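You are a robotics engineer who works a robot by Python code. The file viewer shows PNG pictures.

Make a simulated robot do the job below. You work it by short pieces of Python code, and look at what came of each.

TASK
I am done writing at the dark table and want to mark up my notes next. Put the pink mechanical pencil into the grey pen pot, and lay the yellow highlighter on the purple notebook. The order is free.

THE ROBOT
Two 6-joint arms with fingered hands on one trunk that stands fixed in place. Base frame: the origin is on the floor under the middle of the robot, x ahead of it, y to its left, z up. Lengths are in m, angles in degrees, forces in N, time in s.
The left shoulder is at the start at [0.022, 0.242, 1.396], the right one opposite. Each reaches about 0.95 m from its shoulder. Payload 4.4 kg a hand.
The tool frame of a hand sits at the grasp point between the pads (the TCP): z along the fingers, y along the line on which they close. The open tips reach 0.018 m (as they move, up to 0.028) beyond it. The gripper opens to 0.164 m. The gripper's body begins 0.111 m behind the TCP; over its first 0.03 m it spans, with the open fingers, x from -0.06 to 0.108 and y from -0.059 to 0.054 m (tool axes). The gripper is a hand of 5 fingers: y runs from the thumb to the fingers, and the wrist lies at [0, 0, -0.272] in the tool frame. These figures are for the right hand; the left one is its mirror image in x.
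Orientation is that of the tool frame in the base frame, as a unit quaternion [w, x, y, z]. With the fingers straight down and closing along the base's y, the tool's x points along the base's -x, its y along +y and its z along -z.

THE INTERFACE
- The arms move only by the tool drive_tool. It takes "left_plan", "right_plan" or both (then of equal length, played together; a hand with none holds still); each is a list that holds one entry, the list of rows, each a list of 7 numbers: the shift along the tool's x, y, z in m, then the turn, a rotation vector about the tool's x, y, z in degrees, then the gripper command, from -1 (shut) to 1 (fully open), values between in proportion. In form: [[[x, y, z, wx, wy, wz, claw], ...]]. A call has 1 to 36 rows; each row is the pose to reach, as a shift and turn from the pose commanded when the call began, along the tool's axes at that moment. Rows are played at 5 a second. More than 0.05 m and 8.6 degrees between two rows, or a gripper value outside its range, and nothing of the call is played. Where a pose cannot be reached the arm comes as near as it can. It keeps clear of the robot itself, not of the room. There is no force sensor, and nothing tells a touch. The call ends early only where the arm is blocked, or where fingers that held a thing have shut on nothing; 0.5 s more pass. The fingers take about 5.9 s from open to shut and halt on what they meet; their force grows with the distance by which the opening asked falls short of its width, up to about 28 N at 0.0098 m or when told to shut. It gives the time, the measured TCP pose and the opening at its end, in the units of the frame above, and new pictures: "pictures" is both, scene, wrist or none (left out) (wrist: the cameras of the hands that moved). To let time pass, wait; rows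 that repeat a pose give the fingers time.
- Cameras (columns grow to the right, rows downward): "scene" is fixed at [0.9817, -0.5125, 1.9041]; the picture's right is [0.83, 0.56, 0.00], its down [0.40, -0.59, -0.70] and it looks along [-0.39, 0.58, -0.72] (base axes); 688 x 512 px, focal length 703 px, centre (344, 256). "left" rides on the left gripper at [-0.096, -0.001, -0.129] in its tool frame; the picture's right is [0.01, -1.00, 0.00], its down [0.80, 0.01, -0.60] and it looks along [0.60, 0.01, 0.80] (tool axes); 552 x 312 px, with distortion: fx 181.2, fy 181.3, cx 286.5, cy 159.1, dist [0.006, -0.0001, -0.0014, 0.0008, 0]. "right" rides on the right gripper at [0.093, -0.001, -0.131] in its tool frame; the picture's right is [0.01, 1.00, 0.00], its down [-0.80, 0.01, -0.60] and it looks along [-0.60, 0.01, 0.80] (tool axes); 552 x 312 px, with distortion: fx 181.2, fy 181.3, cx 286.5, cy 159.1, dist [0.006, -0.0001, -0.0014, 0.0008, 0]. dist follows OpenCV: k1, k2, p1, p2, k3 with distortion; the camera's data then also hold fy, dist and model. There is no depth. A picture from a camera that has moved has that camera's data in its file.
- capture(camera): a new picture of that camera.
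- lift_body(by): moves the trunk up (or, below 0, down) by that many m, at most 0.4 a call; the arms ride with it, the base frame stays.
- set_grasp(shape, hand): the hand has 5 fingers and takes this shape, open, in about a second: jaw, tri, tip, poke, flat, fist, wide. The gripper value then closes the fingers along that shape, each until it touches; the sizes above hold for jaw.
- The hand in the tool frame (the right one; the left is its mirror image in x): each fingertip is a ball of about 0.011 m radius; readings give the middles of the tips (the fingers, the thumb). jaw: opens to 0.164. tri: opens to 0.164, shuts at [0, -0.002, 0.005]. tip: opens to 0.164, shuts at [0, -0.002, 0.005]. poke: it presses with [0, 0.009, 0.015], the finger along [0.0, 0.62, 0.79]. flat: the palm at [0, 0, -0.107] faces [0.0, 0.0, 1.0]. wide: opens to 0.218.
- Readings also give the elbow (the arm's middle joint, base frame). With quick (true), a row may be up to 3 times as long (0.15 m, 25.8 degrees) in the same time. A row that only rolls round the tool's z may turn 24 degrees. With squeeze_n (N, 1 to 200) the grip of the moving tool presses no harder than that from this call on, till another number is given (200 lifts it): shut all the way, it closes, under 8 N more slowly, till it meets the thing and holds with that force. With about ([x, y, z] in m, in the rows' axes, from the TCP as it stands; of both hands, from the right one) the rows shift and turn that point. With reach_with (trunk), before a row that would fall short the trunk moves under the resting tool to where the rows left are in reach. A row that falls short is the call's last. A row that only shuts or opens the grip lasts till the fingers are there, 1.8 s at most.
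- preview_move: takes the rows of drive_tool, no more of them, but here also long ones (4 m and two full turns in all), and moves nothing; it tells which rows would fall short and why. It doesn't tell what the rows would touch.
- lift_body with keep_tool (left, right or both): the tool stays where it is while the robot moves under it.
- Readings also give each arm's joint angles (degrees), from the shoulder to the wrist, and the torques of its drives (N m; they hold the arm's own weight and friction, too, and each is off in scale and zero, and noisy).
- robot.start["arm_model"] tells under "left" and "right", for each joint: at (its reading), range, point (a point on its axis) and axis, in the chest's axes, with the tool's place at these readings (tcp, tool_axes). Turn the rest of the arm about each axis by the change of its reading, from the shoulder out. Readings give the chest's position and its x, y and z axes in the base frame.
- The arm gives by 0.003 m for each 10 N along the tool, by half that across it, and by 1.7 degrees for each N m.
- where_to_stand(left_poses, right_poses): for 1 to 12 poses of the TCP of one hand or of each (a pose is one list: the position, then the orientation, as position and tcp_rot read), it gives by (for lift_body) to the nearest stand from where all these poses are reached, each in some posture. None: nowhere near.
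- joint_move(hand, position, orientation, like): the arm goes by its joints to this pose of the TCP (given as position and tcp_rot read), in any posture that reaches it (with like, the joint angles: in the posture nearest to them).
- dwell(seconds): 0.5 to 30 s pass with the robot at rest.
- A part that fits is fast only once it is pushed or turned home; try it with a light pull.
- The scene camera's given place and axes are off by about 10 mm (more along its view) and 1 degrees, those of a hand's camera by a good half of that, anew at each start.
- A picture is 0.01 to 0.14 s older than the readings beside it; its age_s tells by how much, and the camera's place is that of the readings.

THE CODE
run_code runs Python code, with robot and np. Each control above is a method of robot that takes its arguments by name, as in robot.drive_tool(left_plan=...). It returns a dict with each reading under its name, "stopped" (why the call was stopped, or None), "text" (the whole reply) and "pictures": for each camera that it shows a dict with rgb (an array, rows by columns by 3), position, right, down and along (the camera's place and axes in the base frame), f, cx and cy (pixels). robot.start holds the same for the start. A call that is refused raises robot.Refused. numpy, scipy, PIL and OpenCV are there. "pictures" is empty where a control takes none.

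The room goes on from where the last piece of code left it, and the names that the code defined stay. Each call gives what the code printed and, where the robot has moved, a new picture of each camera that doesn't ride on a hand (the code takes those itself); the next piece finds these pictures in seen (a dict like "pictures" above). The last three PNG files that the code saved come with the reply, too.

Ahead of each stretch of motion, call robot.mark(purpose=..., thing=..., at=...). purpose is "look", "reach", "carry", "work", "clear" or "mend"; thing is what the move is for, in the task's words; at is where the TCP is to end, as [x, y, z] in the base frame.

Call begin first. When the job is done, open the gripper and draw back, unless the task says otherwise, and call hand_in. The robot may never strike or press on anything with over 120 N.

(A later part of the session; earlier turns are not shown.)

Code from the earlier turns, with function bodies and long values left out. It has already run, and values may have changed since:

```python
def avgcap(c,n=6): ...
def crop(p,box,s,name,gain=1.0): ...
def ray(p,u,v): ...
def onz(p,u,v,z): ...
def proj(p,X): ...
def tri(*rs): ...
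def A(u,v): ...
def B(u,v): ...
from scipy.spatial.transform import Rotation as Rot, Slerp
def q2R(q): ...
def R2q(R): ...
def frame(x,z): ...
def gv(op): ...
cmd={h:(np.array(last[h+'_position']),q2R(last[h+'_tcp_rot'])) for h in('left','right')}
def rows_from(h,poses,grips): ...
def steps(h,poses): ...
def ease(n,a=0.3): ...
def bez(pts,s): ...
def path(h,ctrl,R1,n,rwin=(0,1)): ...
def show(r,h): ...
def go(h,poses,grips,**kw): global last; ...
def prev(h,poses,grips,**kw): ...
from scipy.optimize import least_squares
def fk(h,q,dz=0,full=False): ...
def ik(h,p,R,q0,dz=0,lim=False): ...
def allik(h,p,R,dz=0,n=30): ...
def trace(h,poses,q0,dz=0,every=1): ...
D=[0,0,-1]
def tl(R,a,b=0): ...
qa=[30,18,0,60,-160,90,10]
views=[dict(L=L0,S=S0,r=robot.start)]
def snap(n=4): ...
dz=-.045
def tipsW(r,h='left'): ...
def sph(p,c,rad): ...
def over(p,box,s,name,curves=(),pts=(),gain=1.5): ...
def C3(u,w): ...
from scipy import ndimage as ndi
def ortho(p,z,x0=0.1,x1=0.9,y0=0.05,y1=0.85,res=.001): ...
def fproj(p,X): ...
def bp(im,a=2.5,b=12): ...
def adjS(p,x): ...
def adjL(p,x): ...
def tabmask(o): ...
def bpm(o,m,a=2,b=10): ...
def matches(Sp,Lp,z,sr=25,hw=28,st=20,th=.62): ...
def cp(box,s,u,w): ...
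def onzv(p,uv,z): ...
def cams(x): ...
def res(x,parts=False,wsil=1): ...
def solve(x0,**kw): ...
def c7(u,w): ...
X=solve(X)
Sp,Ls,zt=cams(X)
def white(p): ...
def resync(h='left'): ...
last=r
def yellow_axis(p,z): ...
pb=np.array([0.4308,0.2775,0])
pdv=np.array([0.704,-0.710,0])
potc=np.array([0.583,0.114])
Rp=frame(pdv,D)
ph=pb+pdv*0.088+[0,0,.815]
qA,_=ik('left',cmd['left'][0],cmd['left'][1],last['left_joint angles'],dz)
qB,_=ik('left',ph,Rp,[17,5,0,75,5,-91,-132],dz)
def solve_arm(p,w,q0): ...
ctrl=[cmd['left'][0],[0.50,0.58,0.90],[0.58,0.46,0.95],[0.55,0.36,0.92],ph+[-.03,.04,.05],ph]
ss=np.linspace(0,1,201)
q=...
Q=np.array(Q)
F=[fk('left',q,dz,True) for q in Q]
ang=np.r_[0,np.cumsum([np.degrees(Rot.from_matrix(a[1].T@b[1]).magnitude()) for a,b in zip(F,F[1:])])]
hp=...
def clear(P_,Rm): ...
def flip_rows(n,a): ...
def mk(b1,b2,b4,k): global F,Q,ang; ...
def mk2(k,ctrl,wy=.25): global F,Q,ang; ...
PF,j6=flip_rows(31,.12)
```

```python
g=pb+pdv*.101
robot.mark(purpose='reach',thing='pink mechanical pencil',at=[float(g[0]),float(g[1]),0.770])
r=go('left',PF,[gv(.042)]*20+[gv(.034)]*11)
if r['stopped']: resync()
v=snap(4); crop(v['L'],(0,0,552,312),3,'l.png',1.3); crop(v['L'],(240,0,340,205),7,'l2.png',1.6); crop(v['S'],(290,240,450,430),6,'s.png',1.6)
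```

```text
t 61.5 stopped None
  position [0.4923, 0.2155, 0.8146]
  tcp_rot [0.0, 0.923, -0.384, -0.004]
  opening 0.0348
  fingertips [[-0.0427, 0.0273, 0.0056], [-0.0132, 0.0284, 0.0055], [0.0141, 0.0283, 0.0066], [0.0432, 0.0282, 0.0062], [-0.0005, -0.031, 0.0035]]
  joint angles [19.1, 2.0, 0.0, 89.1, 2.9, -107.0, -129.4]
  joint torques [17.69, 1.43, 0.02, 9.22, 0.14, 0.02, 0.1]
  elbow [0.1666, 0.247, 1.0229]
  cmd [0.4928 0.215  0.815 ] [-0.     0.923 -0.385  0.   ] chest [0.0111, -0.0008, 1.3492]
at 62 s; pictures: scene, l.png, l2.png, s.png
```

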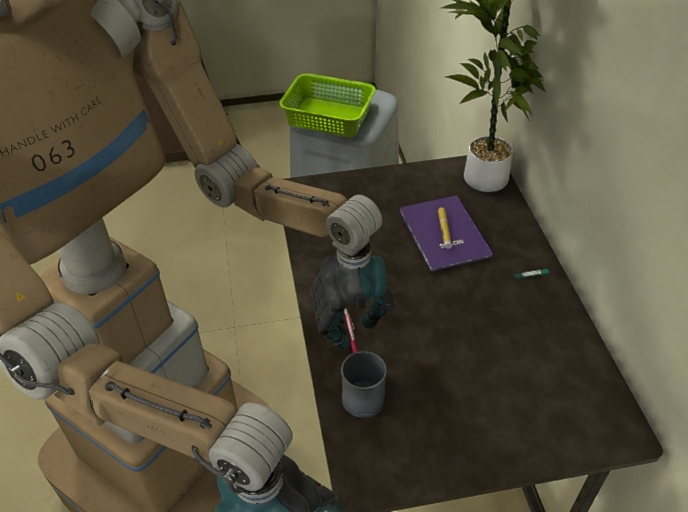

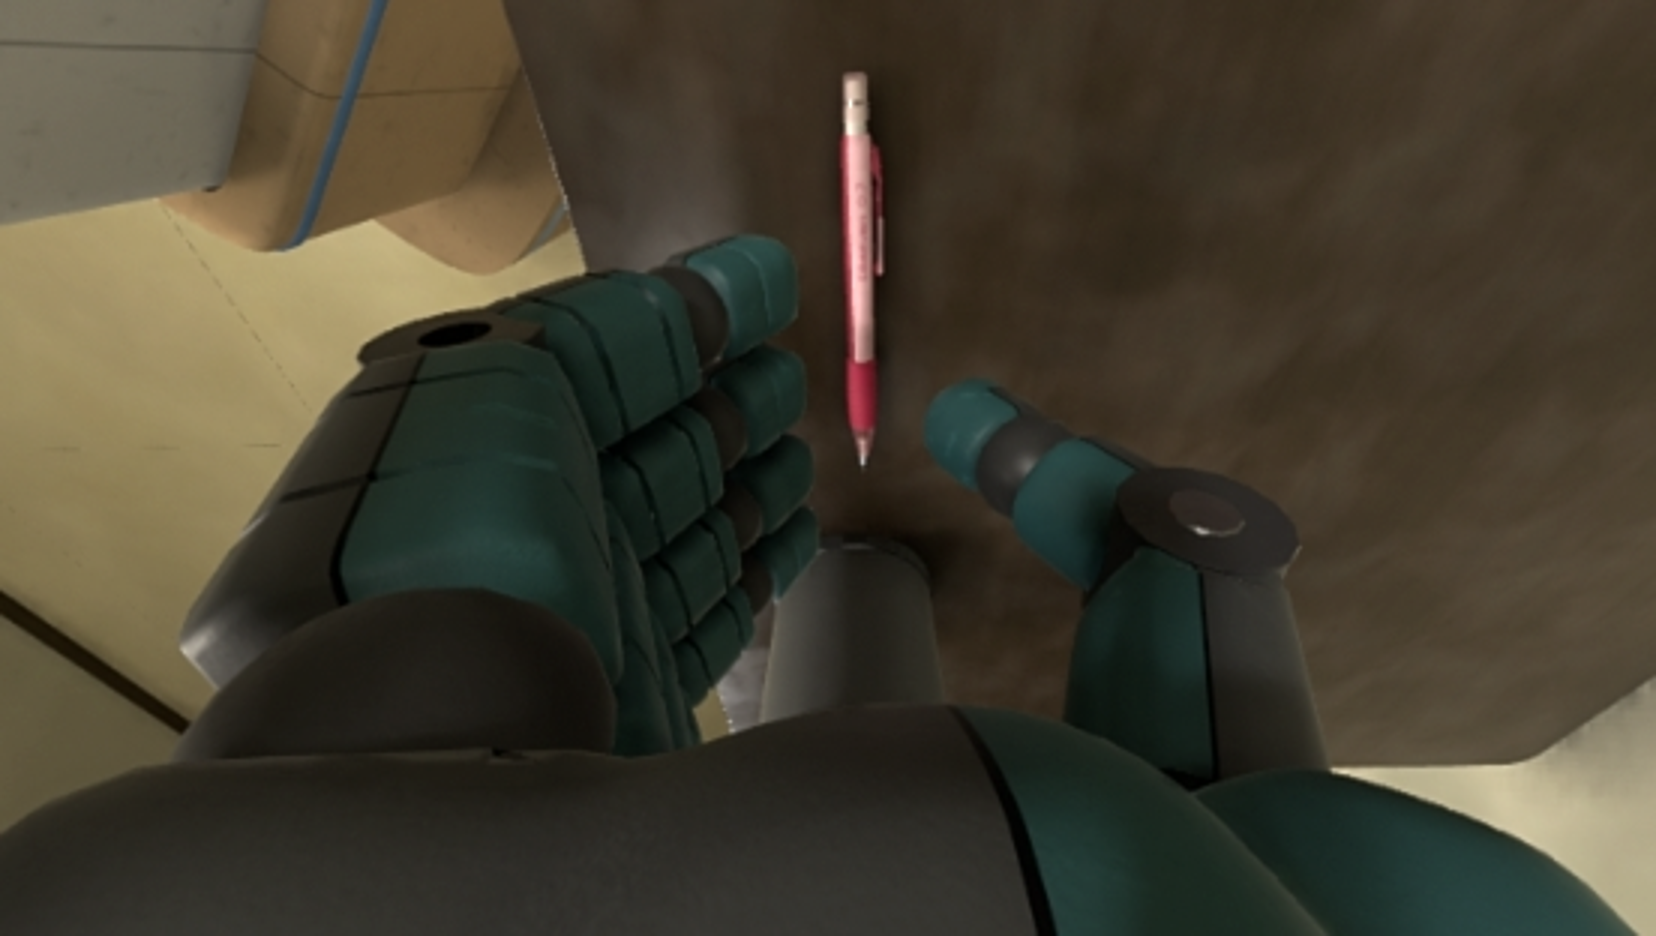

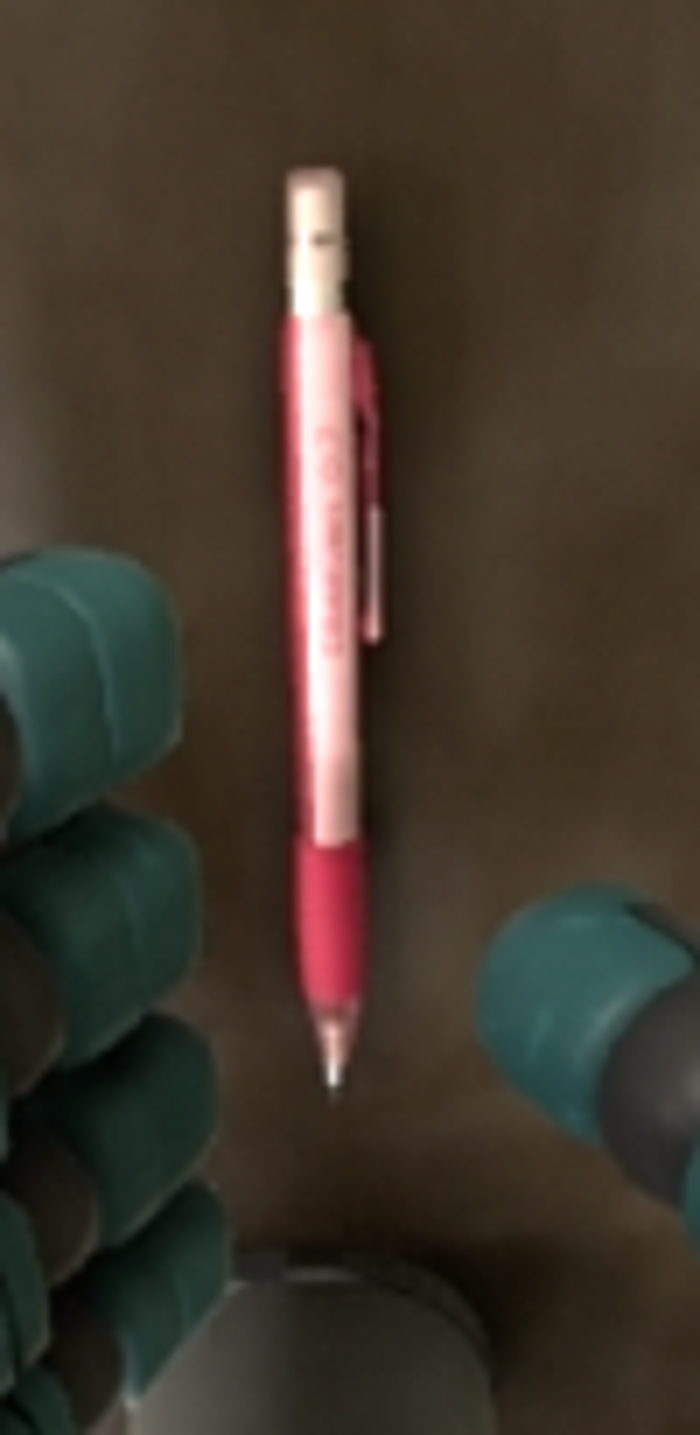

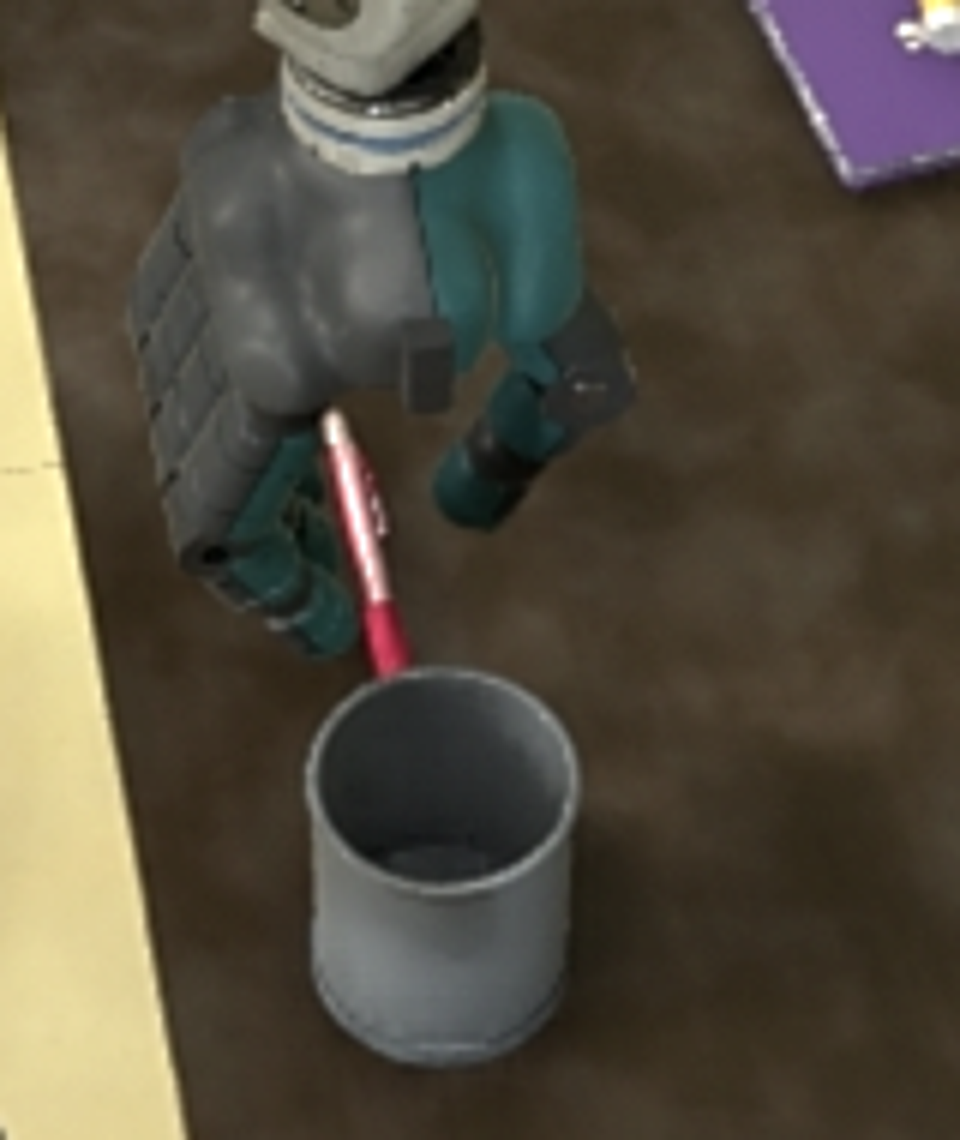

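```python
Lc=adjL(v['L'],X[6:12]); E=lambda u,w:cp((240,0),7,u,w)
Rm=q2R(last['left_tcp_rot']); pm=np.array(last['left_position'])
for n,a,b in[('button',(287,175),(345,175)),('barrel0',(281,322),(352,322)),('clipend',(289,640),(358,640)),('barrel1',(297,820),(360,820)),('grip0',(296,850),(365,850)),('gripm',(299,920),(366,920)),('grip1',(305,997),(360,997)),('tip',(334,1098),(335,1098))]:
    p,q=onz(Lc,*E(*a),zt+.0055),onz(Lc,*E(*b),zt+.0055); c=(p+q)/2
    print(n,c,'s',round((c-pb)@pdv,4),'lat',round((c-pb)@Rp.apply([0,1,0]),4),'w',round(np.linalg.norm(p-q),4))
c=onz(Lc,*E(320,1247),zt); print('pot foot',c,(c-pb)@pdv)
```

```text
button [0.4312 0.2755 0.7561] s 0.0017 lat 0.0011 w 0.007
barrel0 [0.4416 0.2646 0.7561] s 0.0168 lat 0.0014 w 0.0091
clipend [0.4696 0.2364 0.7561] s 0.0565 lat 0.0013 w 0.0102
barrel1 [0.4896 0.2166 0.7561] s 0.0846 lat 0.0011 w 0.0101
grip0 [0.4934 0.213  0.7561] s 0.0899 lat 0.0009 w 0.0113
gripm [0.5025 0.204  0.7561] s 0.1026 lat 0.0008 w 0.0114
grip1 [0.513  0.193  0.7561] s 0.1179 lat 0.0011 w 0.0097
tip [0.5285 0.1774 0.7561] s 0.1399 lat 0.0011 w 0.0002
pot foot [0.556  0.1445 0.7506] 0.18257961317042032
at 62 s; pictures: none, as the robot has not moved
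```

```python
g=pb+pdv*.099+Rp.apply([0,.0016,0]); off=cmd['left'][0]-np.array(last['left_position'])
tg=g+[0,0,.7703]+off
P=path('left',[tg+[0,0,.03],tg+[0,0,.012],tg],Rp,7)
r=go('left',P,[gv(o) for o in(.034,.03,.027,.024,.024,.024,.024)])
if r['stopped']: resync()
v=snap(3); crop(v['L'],(240,20,340,225),7,'l2.png',1.8); crop(v['S'],(300,280,420,430),7,'s.png',1.8)
```

```text
t 63.3 stopped None
  position [0.4999, 0.2059, 0.7699]
  tcp_rot [0.0, 0.923, -0.384, -0.004]
  opening 0.0219
  fingertips [[-0.0424, 0.0232, 0.0071], [-0.0138, 0.0224, 0.0076], [0.014, 0.023, 0.0069], [0.0428, 0.0227, 0.0071], [0.0, -0.0247, 0.003]]
  joint angles [19.4, 0.7, 0.0, 80.9, 1.5, -99.2, -129.5]
  joint torques [16.92, 0.01, 0.02, 9.51, 0.1, 0.0, 0.0]
  elbow [0.1702, 0.2374, 1.0249]
  cmd [0.4998 0.2056 0.7707] [ 0.     0.923 -0.385  0.   ] chest [0.0111, -0.0008, 1.3492]
at 63 s; pictures: scene, l2.png, s.png
```

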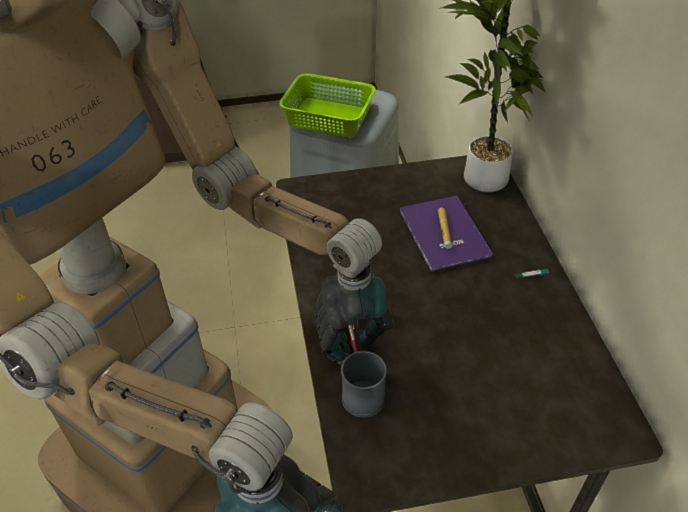

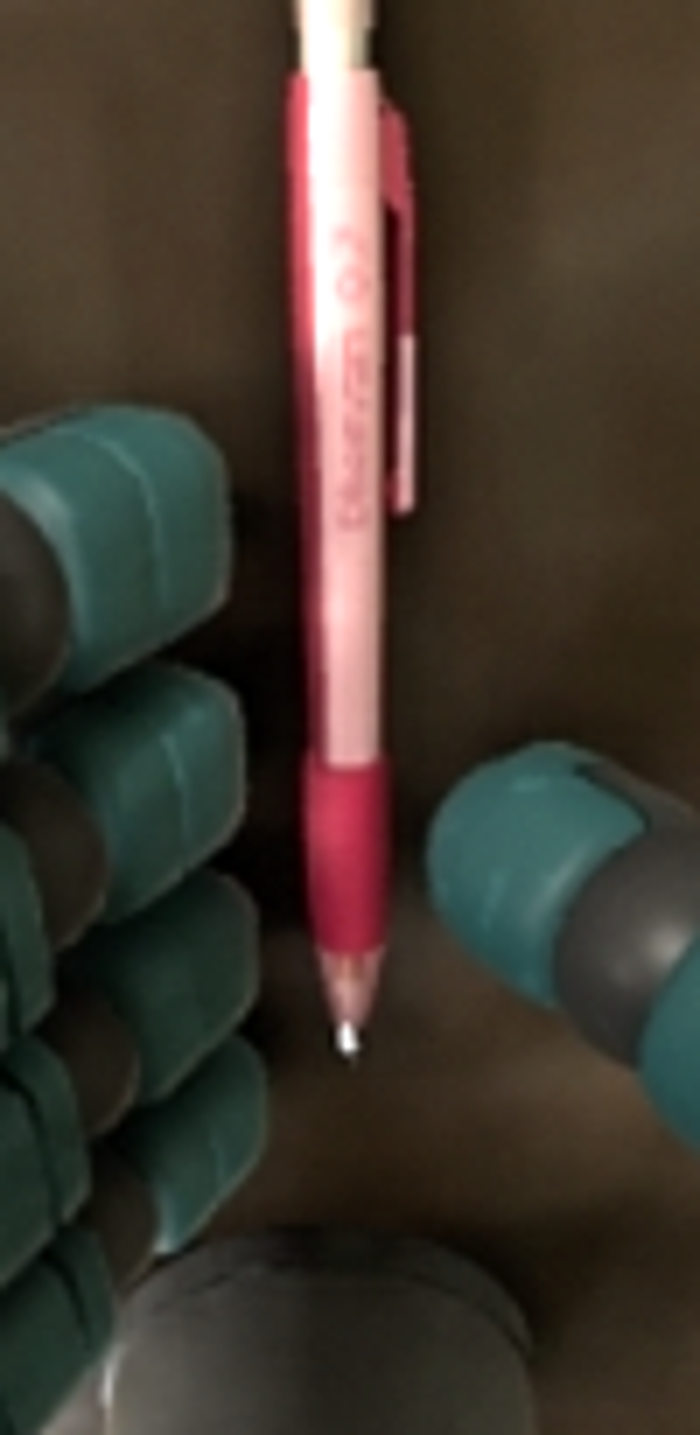

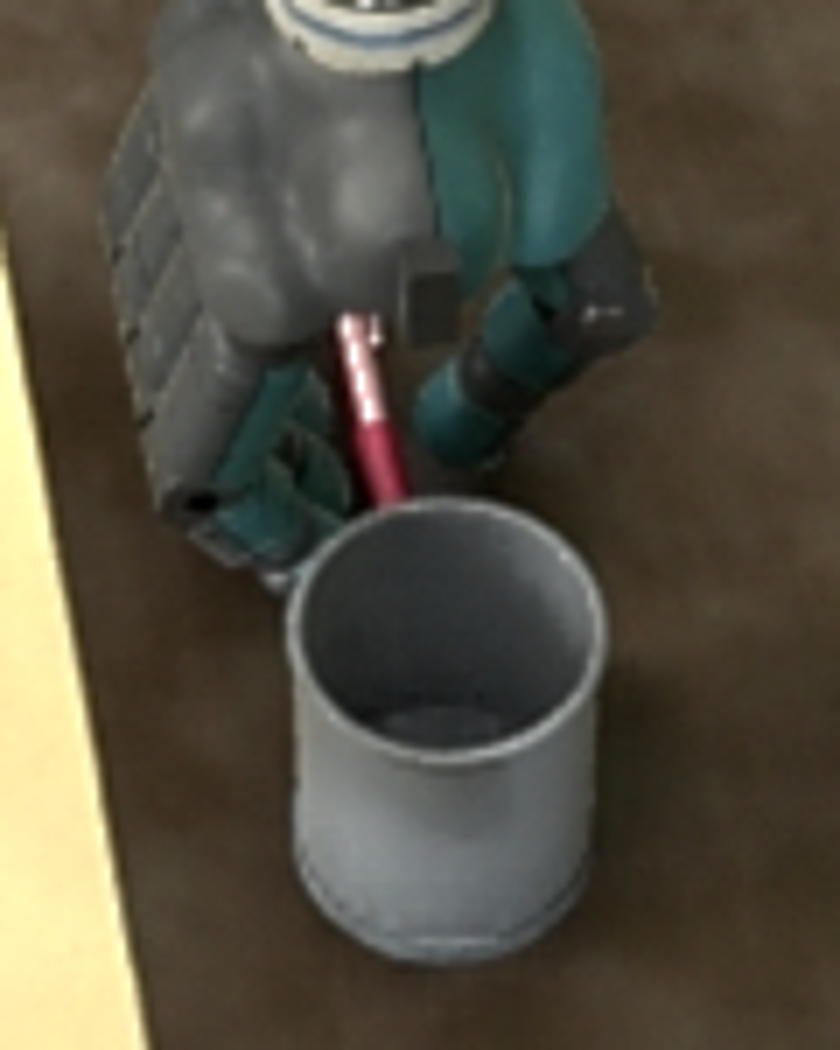

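```python
Rm=q2R(last['left_tcp_rot']); Rc=Rot.from_rotvec(0.7*(Rp*Rm.inv()).as_rotvec())*Rp
pp=(cmd['left'][0]+[0,0,-.0012],Rc)
r=go('left',[pp]*5,[gv(.016),-1,-1,-1,-1])
if r['stopped']: resync()
p=robot.capture(camera='left')['pictures']['left']; crop(p,(240,20,340,225),7,'l1.png',1.8)
```

```text
t 66.4 stopped None
  position [0.5009, 0.2054, 0.772]
  tcp_rot [-0.001, 0.923, -0.384, 0.003]
  opening 0.0024
  fingertips [[-0.0424, 0.0102, 0.0064], [-0.0136, 0.0102, 0.0061], [0.0145, 0.0101, 0.0059], [0.043, 0.0099, 0.006], [-0.0004, -0.0118, 0.0013]]
  joint angles [19.0, 0.6, 0.0, 81.7, 1.5, -98.8, -129.6]
  joint torques [15.29, 1.11, -0.12, 7.9, -0.13, 0.13, 0.06]
  elbow [0.1647, 0.2355, 1.0258]
  cmd [0.4998 0.2056 0.7695] [-0.     0.923 -0.385  0.003] chest [0.01, -0.0015, 1.349]
at 66 s; pictures: scene, l1.png
```

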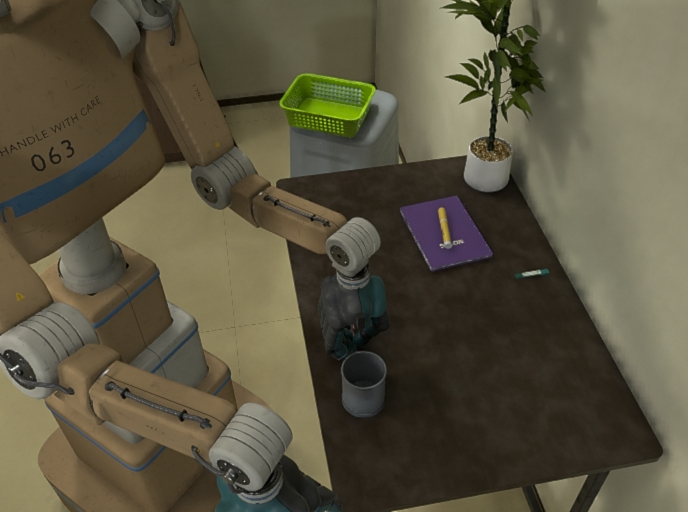

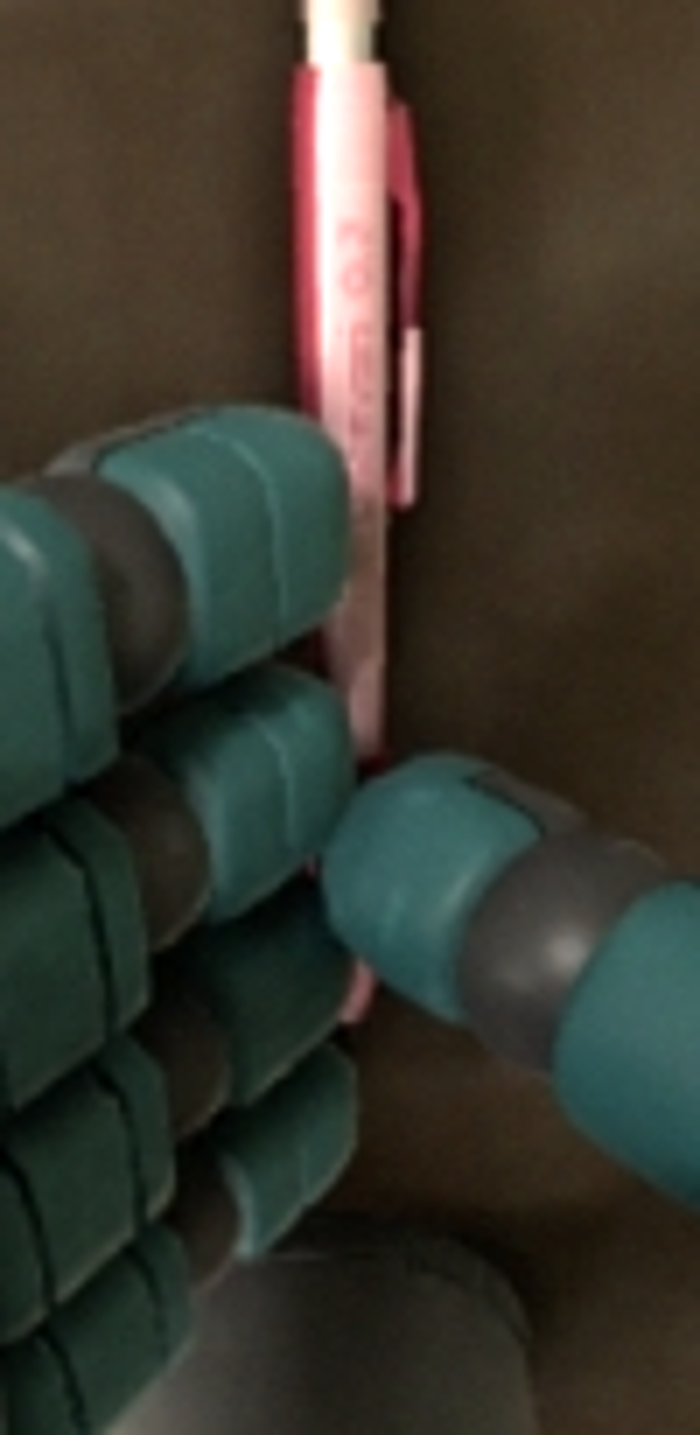

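```python
robot.mark(purpose='carry',thing='pink mechanical pencil',at=[0.583,0.114,0.915])
P=path('left',[cmd['left'][0]+[0,0,.010]],cmd['left'][1],4)
r=go('left',P,-1)
if r['stopped']: resync()
p=robot.capture(camera='left')['pictures']['left']; crop(p,(240,20,340,225),7,'l1.png',1.8)
crop(avgcap('scene',2),(300,280,420,430),7,'s.png',1.8)
```

```text
t 67.7 stopped None
  position [0.5005, 0.2064, 0.7792]
  tcp_rot [-0.001, 0.923, -0.384, 0.002]
  opening 0.0001
  fingertips [[-0.0429, 0.0071, 0.0059], [-0.0145, 0.0084, 0.0063], [0.0141, 0.008, 0.0059], [0.0426, 0.0077, 0.0062], [0.0005, -0.0103, 0.0011]]
  joint angles [19.0, 0.8, 0.0, 83.0, 1.6, -100.2, -129.6]
  joint torques [17.64, 0.42, -0.1, 9.15, 0.03, -0.06, 0.03]
  elbow [0.1654, 0.2379, 1.0217]
  cmd [0.4998 0.2056 0.7795] [-0.     0.923 -0.385  0.003] chest [0.0109, -0.0005, 1.3489]
at 68 s; pictures: scene, l1.png, s.png
```

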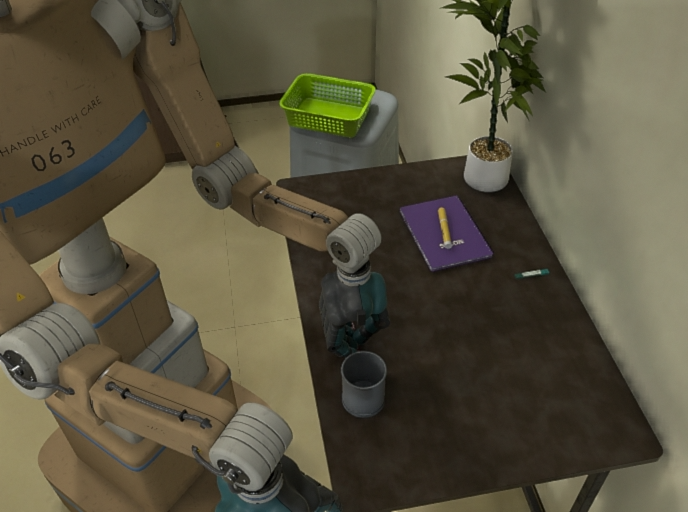

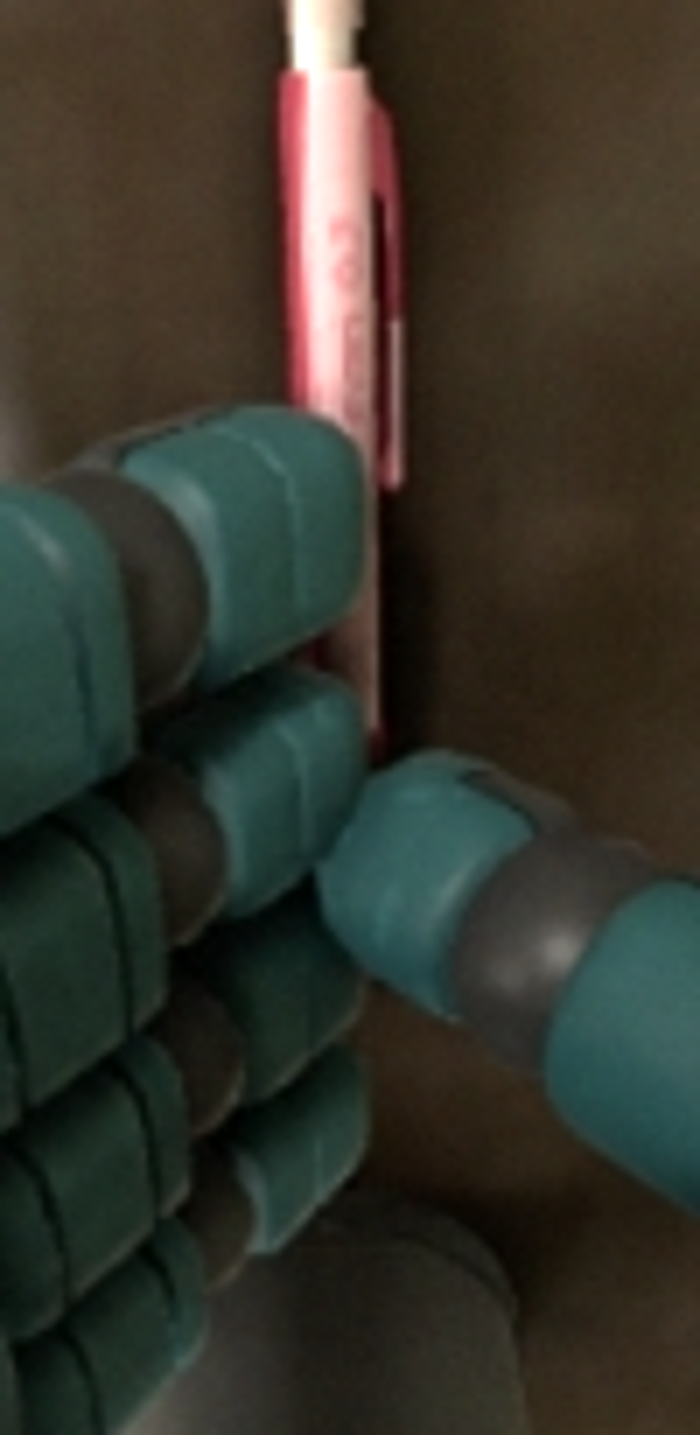

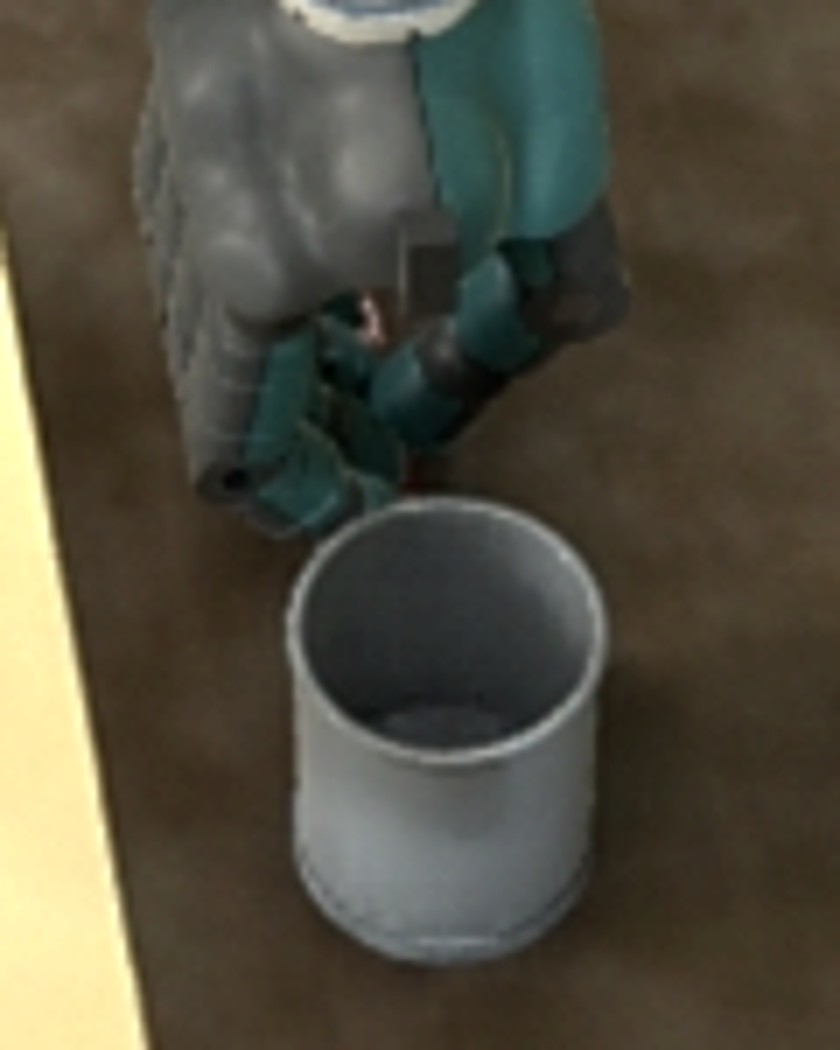

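```python
def pen_in(p,z):
    f=p['rgb'].astype(float); m=(f[...,0]>85)&((f[...,0]>1.5*f[...,1])|(f[...,0]>150)); m[:,:240]=0; m[:,340:]=0
    out=[]
    for y in (24,35,45,55,65,75):
        xs=np.where(m[y])[0]
        if len(xs): 
            c=onz(p,xs.min()-.5,y,z); out.append((y,round(float((c-pb)@pdv),4),round(float((c-pb)@Rp.apply([0,1,0])),4)))
    return out
print(pen_in(adjL(views[-1]['L'],X[6:12]),.756)); print(pen_in(adjL(p,X[6:12]),.756))
robot.mark(purpose='mend',thing='pink mechanical pencil',at=[0.4998,0.2056,0.769])
p0,Rc=cmd['left']; p0=p0+Rp.apply([0,-.0005,0])
zs=[.7795,.7795,.7795,.778,.774,.771,.769,.766,.763,.762]
P=[(np.array([p0[0],p0[1],z]),Rc) for z in zs]
r=go('left',P,gv(.013))
if r['stopped']: resync()
p=robot.capture(camera='left')['pictures']['left']; crop(p,(240,20,340,225),7,'l1.png',1.8)
```

```text
[(24, 0.0137, 0.0042), (35, 0.0195, 0.0064), (45, 0.0252, 0.0059), (55, 0.0313, 0.0061), (65, 0.0377, 0.0064), (75, 0.0445, 0.002)]
[(24, 0.0119, 0.0029), (35, 0.0181, 0.0046), (45, 0.0242, 0.0041), (55, 0.0306, 0.0044), (65, 0.0374, 0.0039), (75, 0.0446, 0.0041)]
t 70.4 stopped None
  position [0.5004, 0.208, 0.7686]
  tcp_rot [-0.003, 0.924, -0.383, 0.002]
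  opening 0.0138
  fingertips [[-0.0427, 0.0179, 0.0065], [-0.0142, 0.0185, 0.0059], [0.0133, 0.0184, 0.0064], [0.0432, 0.0183, 0.0065], [-0.0001, -0.0201, 0.0031]]
  joint angles [19.3, 0.7, 0.0, 80.7, 1.3, -98.3, -129.5]
  joint torques [12.29, -0.18, -0.21, 4.15, 0.6, 1.3, 0.04]
  elbow [0.17, 0.2405, 1.0245]
  cmd [0.5002 0.206  0.762 ] [-0.     0.923 -0.385  0.003] chest [0.0076, -0.001, 1.3494]
at 70 s; pictures: scene, l1.png
```

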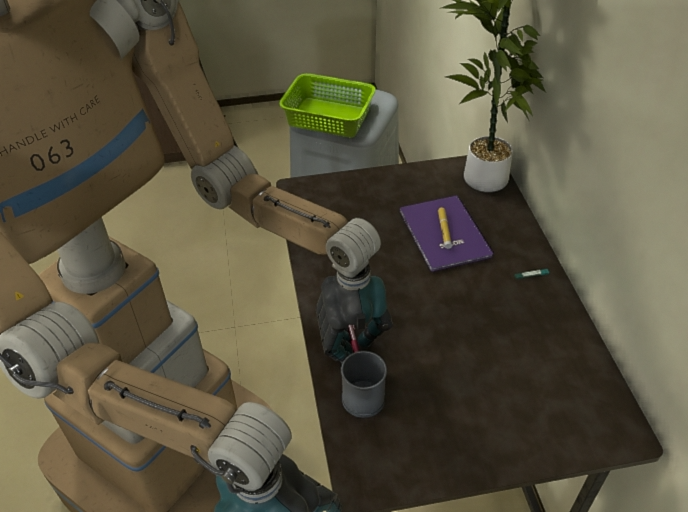

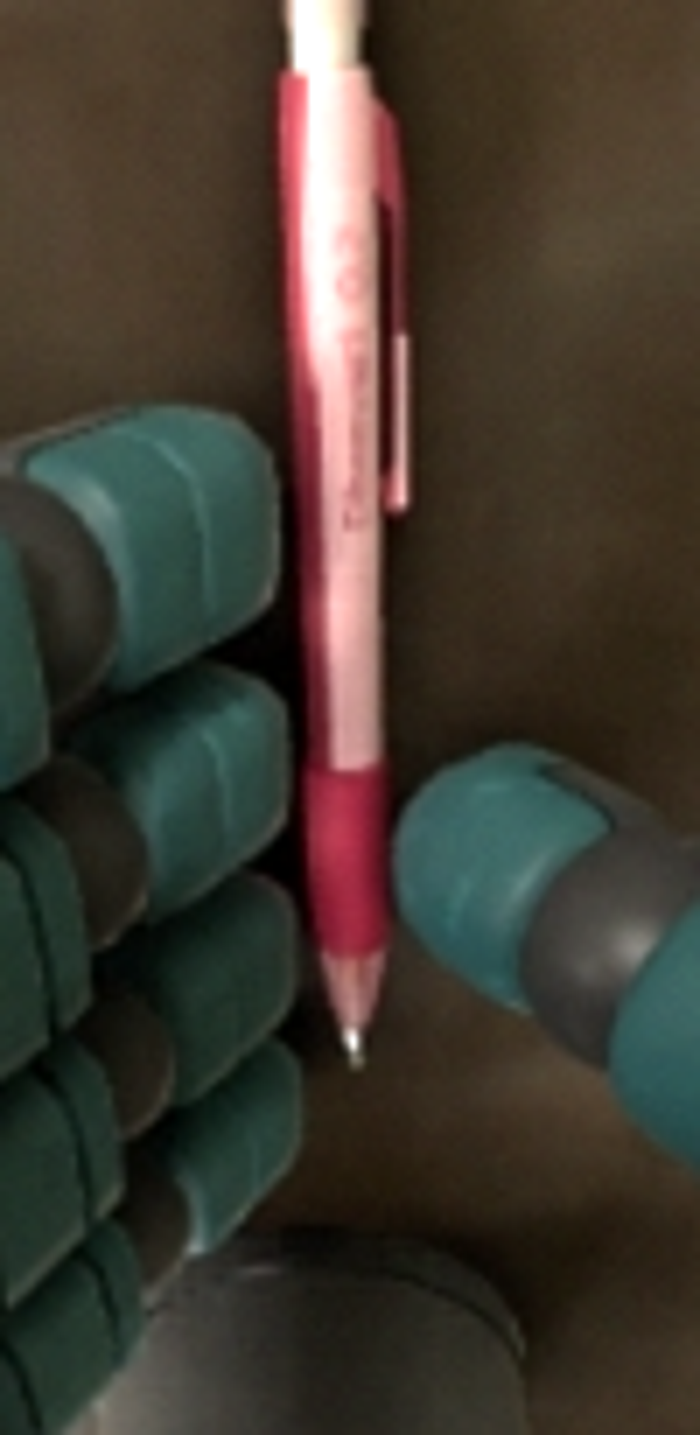

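```python
r=go('left',[cmd['left']]*3,-1)
if r['stopped']: resync()
p=robot.capture(camera='left')['pictures']['left']; crop(p,(240,20,340,225),7,'l1.png',1.8)
```

```text
t 71.9 stopped None
  position [0.5022, 0.2065, 0.7693]
  tcp_rot [-0.002, 0.924, -0.383, 0.003]
  opening 0.0037
  fingertips [[-0.0427, 0.0098, 0.0064], [-0.0139, 0.01, 0.0064], [0.0144, 0.0093, 0.006], [0.0429, 0.0103, 0.0058], [-0.0003, -0.0157, 0.0024]]
  joint angles [19.5, 0.7, 0.0, 80.4, 1.4, -98.2, -129.4]
  joint torques [11.38, 0.03, -0.1, 3.73, 0.31, 0.84, -0.01]
  elbow [0.1692, 0.2367, 1.0233]
  cmd [0.5002 0.206  0.762 ] [-0.     0.923 -0.385  0.003] chest [0.0079, -0.0011, 1.3493]
at 72 s; pictures: scene, l1.png
```

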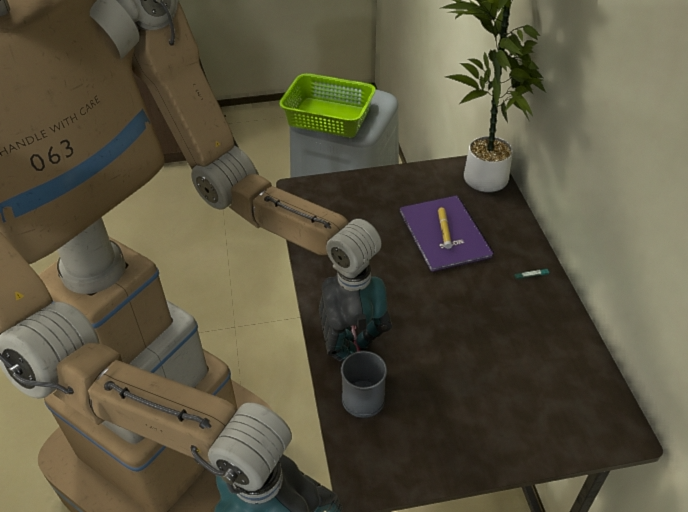

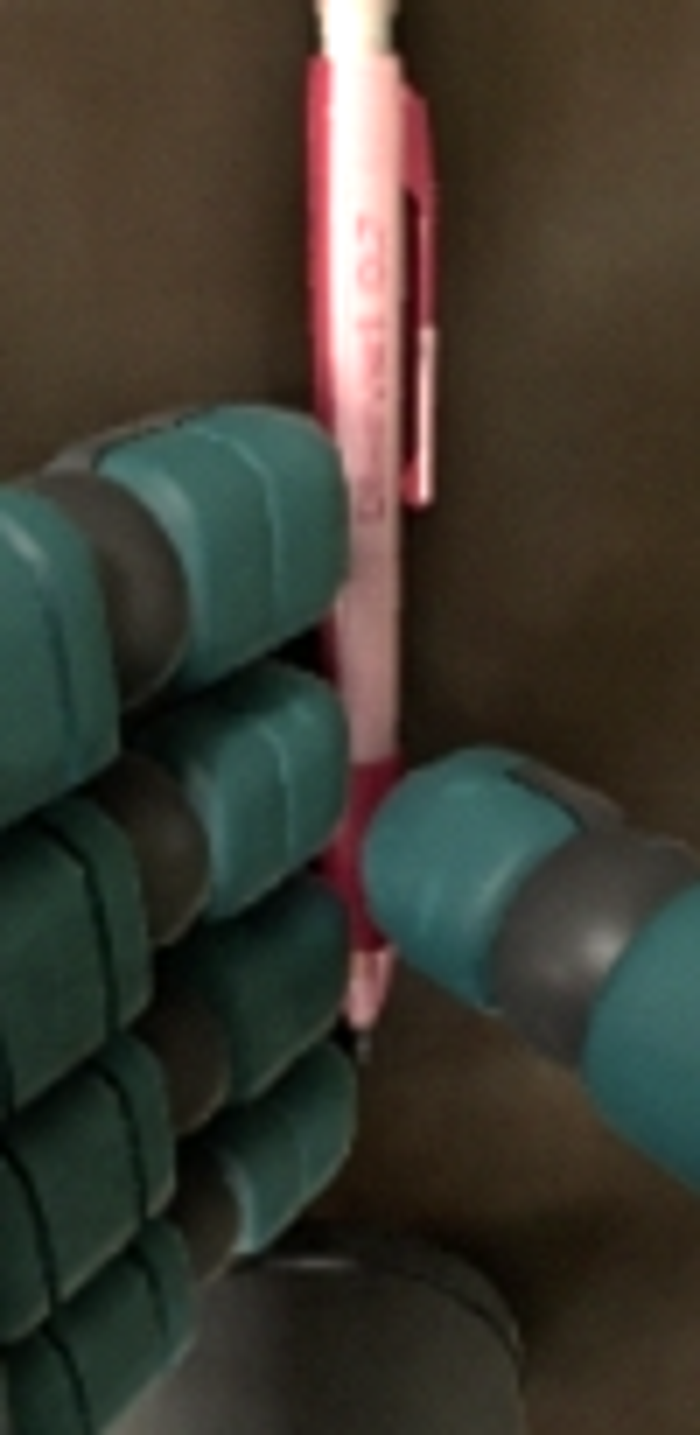

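```python
robot.mark(purpose='carry',thing='pink mechanical pencil',at=[0.583,0.114,0.915])
P=path('left',[cmd['left'][0]+[0,0,.016]],cmd['left'][1],6)
r=go('left',P,-1)
if r['stopped']: resync()
p=robot.capture(camera='left')['pictures']['left']; crop(p,(240,20,340,225),7,'l1.png',1.8)
```

```text
t 73.6 stopped None
  position [0.5008, 0.2067, 0.7783]
  tcp_rot [-0.001, 0.923, -0.385, 0.003]
  opening 0.0005
  fingertips [[-0.0435, 0.0076, 0.0056], [-0.0143, 0.0079, 0.0055], [0.0138, 0.008, 0.0068], [0.0432, 0.0076, 0.0061], [-0.0001, -0.0099, 0.0007]]
  joint angles [19.2, 0.8, 0.0, 82.7, 1.6, -99.9, -129.5]
  joint torques [16.6, 0.82, -0.09, 9.32, 0.07, -0.1, 0.02]
  elbow [0.1643, 0.238, 1.0252]
  cmd [0.5002 0.206  0.778 ] [-0.     0.923 -0.385  0.003] chest [0.0108, -0.0, 1.3488]
at 74 s; pictures: scene, l1.png
```

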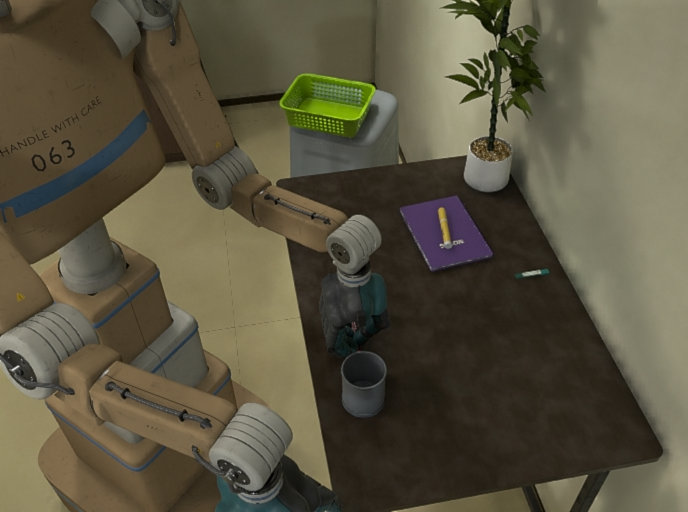

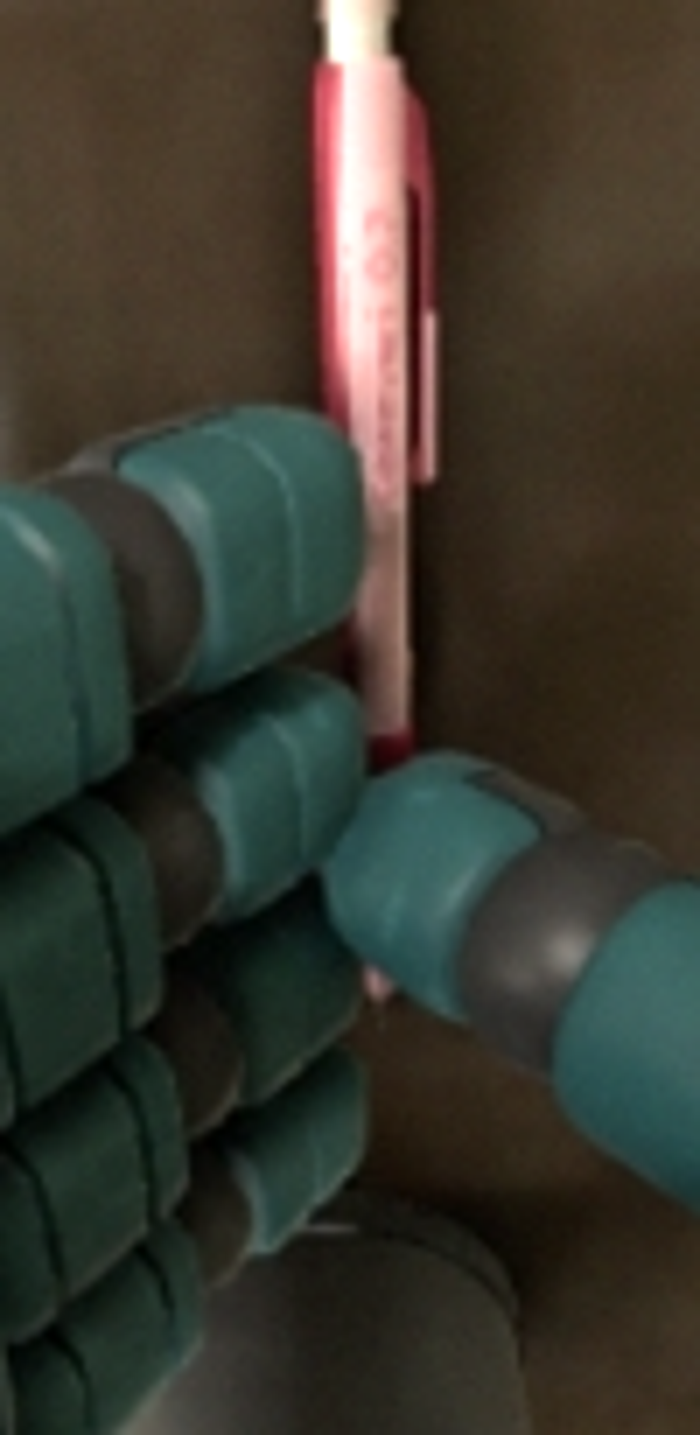

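```python
# table's near edge from the hand camera and scene camera
def edge_pts(p,z,ts,guess):
    out=[]
    for t in ts:
        us=np.arange(-.02,.02,.0004); W=np.array([pb+pdv*t+yh*(guess+u)+[0,0,z] for u in us]); uv=fproj(p,W)
        if uv.min()<1 or uv[:,0].max()>p['rgb'].shape[1]-2 or uv[:,1].max()>p['rgb'].shape[0]-2: continue
        g=ndi.map_coordinates(p['rgb'][...,0].astype(float),[uv[:,1],uv[:,0]],order=1); d=ndi.gaussian_filter1d(g,2,order=1)
        out.append((round(t,3),round(guess+us[d.argmax()],4),round(d.max(),1)))
    return np.array(out)
yh=Rp.apply([0,1,0])
print('scene\n',edge_pts(Sp,zt,np.arange(-.3,.4,.07),.078).T)
for i in(0,1,10,11): print(i,'\n',edge_pts(adjL(views[i]['L'],X[6:12]),zt,np.arange(-.3,.2,.05) if i<2 else np.arange(0,.07,.01),.078).T)
def tiltp(a,lat,s=.099,w=.0055):
    R=tl(Rp,-a); return pb+pdv*s+yh*lat+[0,0,zt+w]-R.apply([0,-.001,.005]),R
for ddz in(-.045,.03,.09):
    for a in(0,15,22,30):
        p_,R_=tiltp(a,.076); q,e=ik('left',p_,R_,last['left_joint angles'],ddz); print(ddz,a,np.round(q),round(e,4),'elbow',np.round(fk('left',q,ddz,True)[2][3],3))
for a in(0,10,15,22,30):
    print(a,robot.preview_move(left_plan=[rows_from('left',[tiltp(0,.06,w=.012),tiltp(a,.076)],-1)])['text'].split('\n')[0])
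```

```text
scene
 [[-0.3    -0.23   -0.16   -0.09   -0.02    0.05    0.12    0.19    0.26
   0.33  ]
 [ 0.096   0.096   0.0964  0.096   0.0964  0.096   0.096   0.0964  0.0964
   0.096 ]
 [ 7.7     8.3     9.5     9.6    10.3     9.      7.4    10.1     9.9
  10.6   ]]
0 
 [[-0.3    -0.25   -0.2    -0.15   -0.1    -0.05   -0.      0.05    0.1   ]
 [ 0.0968  0.0964  0.0964  0.096   0.096   0.096   0.0964  0.0964  0.0964]
 [ 1.6     1.2     2.      1.4     1.      1.7     2.3     4.3     4.    ]]
1 
 [[-0.3    -0.25   -0.2    -0.15   -0.1    -0.05   -0.      0.05    0.1   ]
 [ 0.0952  0.0948  0.0948  0.0932  0.0944  0.092   0.0936  0.094   0.0944]
 [ 3.2     2.8     1.5     0.9     3.6     1.5     4.1     7.9     7.    ]]
10 
 [[0.     0.01   0.02   0.03   0.04   0.05   0.06   0.07  ]
 [0.096  0.096  0.096  0.096  0.0964 0.0964 0.0692 0.0648]
 [1.7    3.5    4.2    8.     4.9    9.2    0.6    0.8   ]]
11 
 [[ 0.01    0.02    0.03    0.04    0.05    0.06    0.07  ]
 [ 0.0968  0.0964  0.0968  0.0968  0.0964  0.0968  0.0884]
 [ 3.8     4.1     4.7     7.4     6.3    10.2     2.3   ]]
-0.045 0 [  11.  -10.    0.   89.  -10. -100. -132.] 0.0 elbow [0.12  0.178 1.009]
-0.045 15 [   2.  -23.    0.   94.  -33.  -85. -136.] 0.0 elbow [0.067 0.109 1.02 ]
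-0.045 22 [  -3.  -28.    0.   94.  -43.  -75. -136.] 0.0 elbow [0.045 0.078 1.033]
-0.045 30 [  -8.  -34.    0.   93.  -55.  -63. -133.] 0.0 elbow [0.024 0.05  1.049]
0.03 0 [  11.   -9.    0.   76.   -8.  -87. -130.] 0.0 elbow [0.124 0.188 1.083]
0.03 15 [   3.  -18.    0.   81.  -30.  -74. -129.] 0.0 elbow [0.075 0.134 1.087]
0.03 22 [  -0.  -22.    0.   80.  -40.  -67. -127.] 0.0 elbow [0.056 0.112 1.093]
0.03 30 [  -4.  -26.    0.   78.  -53.  -58. -121.] 0.0 elbow [0.039 0.091 1.101]
0.09 0 [  14.   -7.    0.   61.   -6.  -75. -128.] 0.0 elbow [0.141 0.197 1.147]
0.09 15 [   7.  -15.    0.   67.  -28.  -65. -123.] 0.0 elbow [0.094 0.153 1.144]
0.09 22 [   4.  -18.    0.   66.  -39.  -59. -118.] 0.0 elbow [0.078 0.135 1.147]
0.09 30 [   2.  -21.    0.   63.  -54.  -53. -109.] 0.0 elbow [0.066 0.12  1.151]
0 left hand would fall short: row 2 (row 2: the arm would meet the robot's body; short by 0.013 m and 0.0 degrees; the last pose is in reach with the trunk moved by 0.1 m; with reach_with the robot looks for a place from which the rows are in reach)
10 left hand would fall short: row 2 (row 2: the arm would meet the robot's body; short by 0.017 m and 9.0 degrees; no clear posture reaches the last pose from here; it does with the tool turned by [-15.0, 0.0, -2.0] degrees about the base axes; with reach_with the robot looks for a place from which the rows are in reach)
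15 left hand would fall short: row 2 (row 2: the arm would meet the robot's body; short by 0.018 m and 15.0 degrees; no clear posture reaches the last pose from here; it does with the tool turned by [-29.0, 1.0, -5.0] degrees about the base axes; with reach_with the robot looks for a place from which the rows are in reach)
22 left hand would fall short: row 2 (row 2: the arm would meet the robot's body; short by 0.019 m and 22.0 degrees; no clear posture reaches the last pose from here; it does with the tool turned by [-29.0, 1.0, -8.0] degrees about the base axes; with reach_with the robot looks for a place from which the rows are in reach)
30 left hand would fall short: row 2 (row 2: the arm would meet the robot's body; short by 0.019 m and 30.0 degrees; no clear posture reaches the last pose from here; with reach_with the robot looks for a place from which the rows are in reach)
at 74 s; pictures: scene
```

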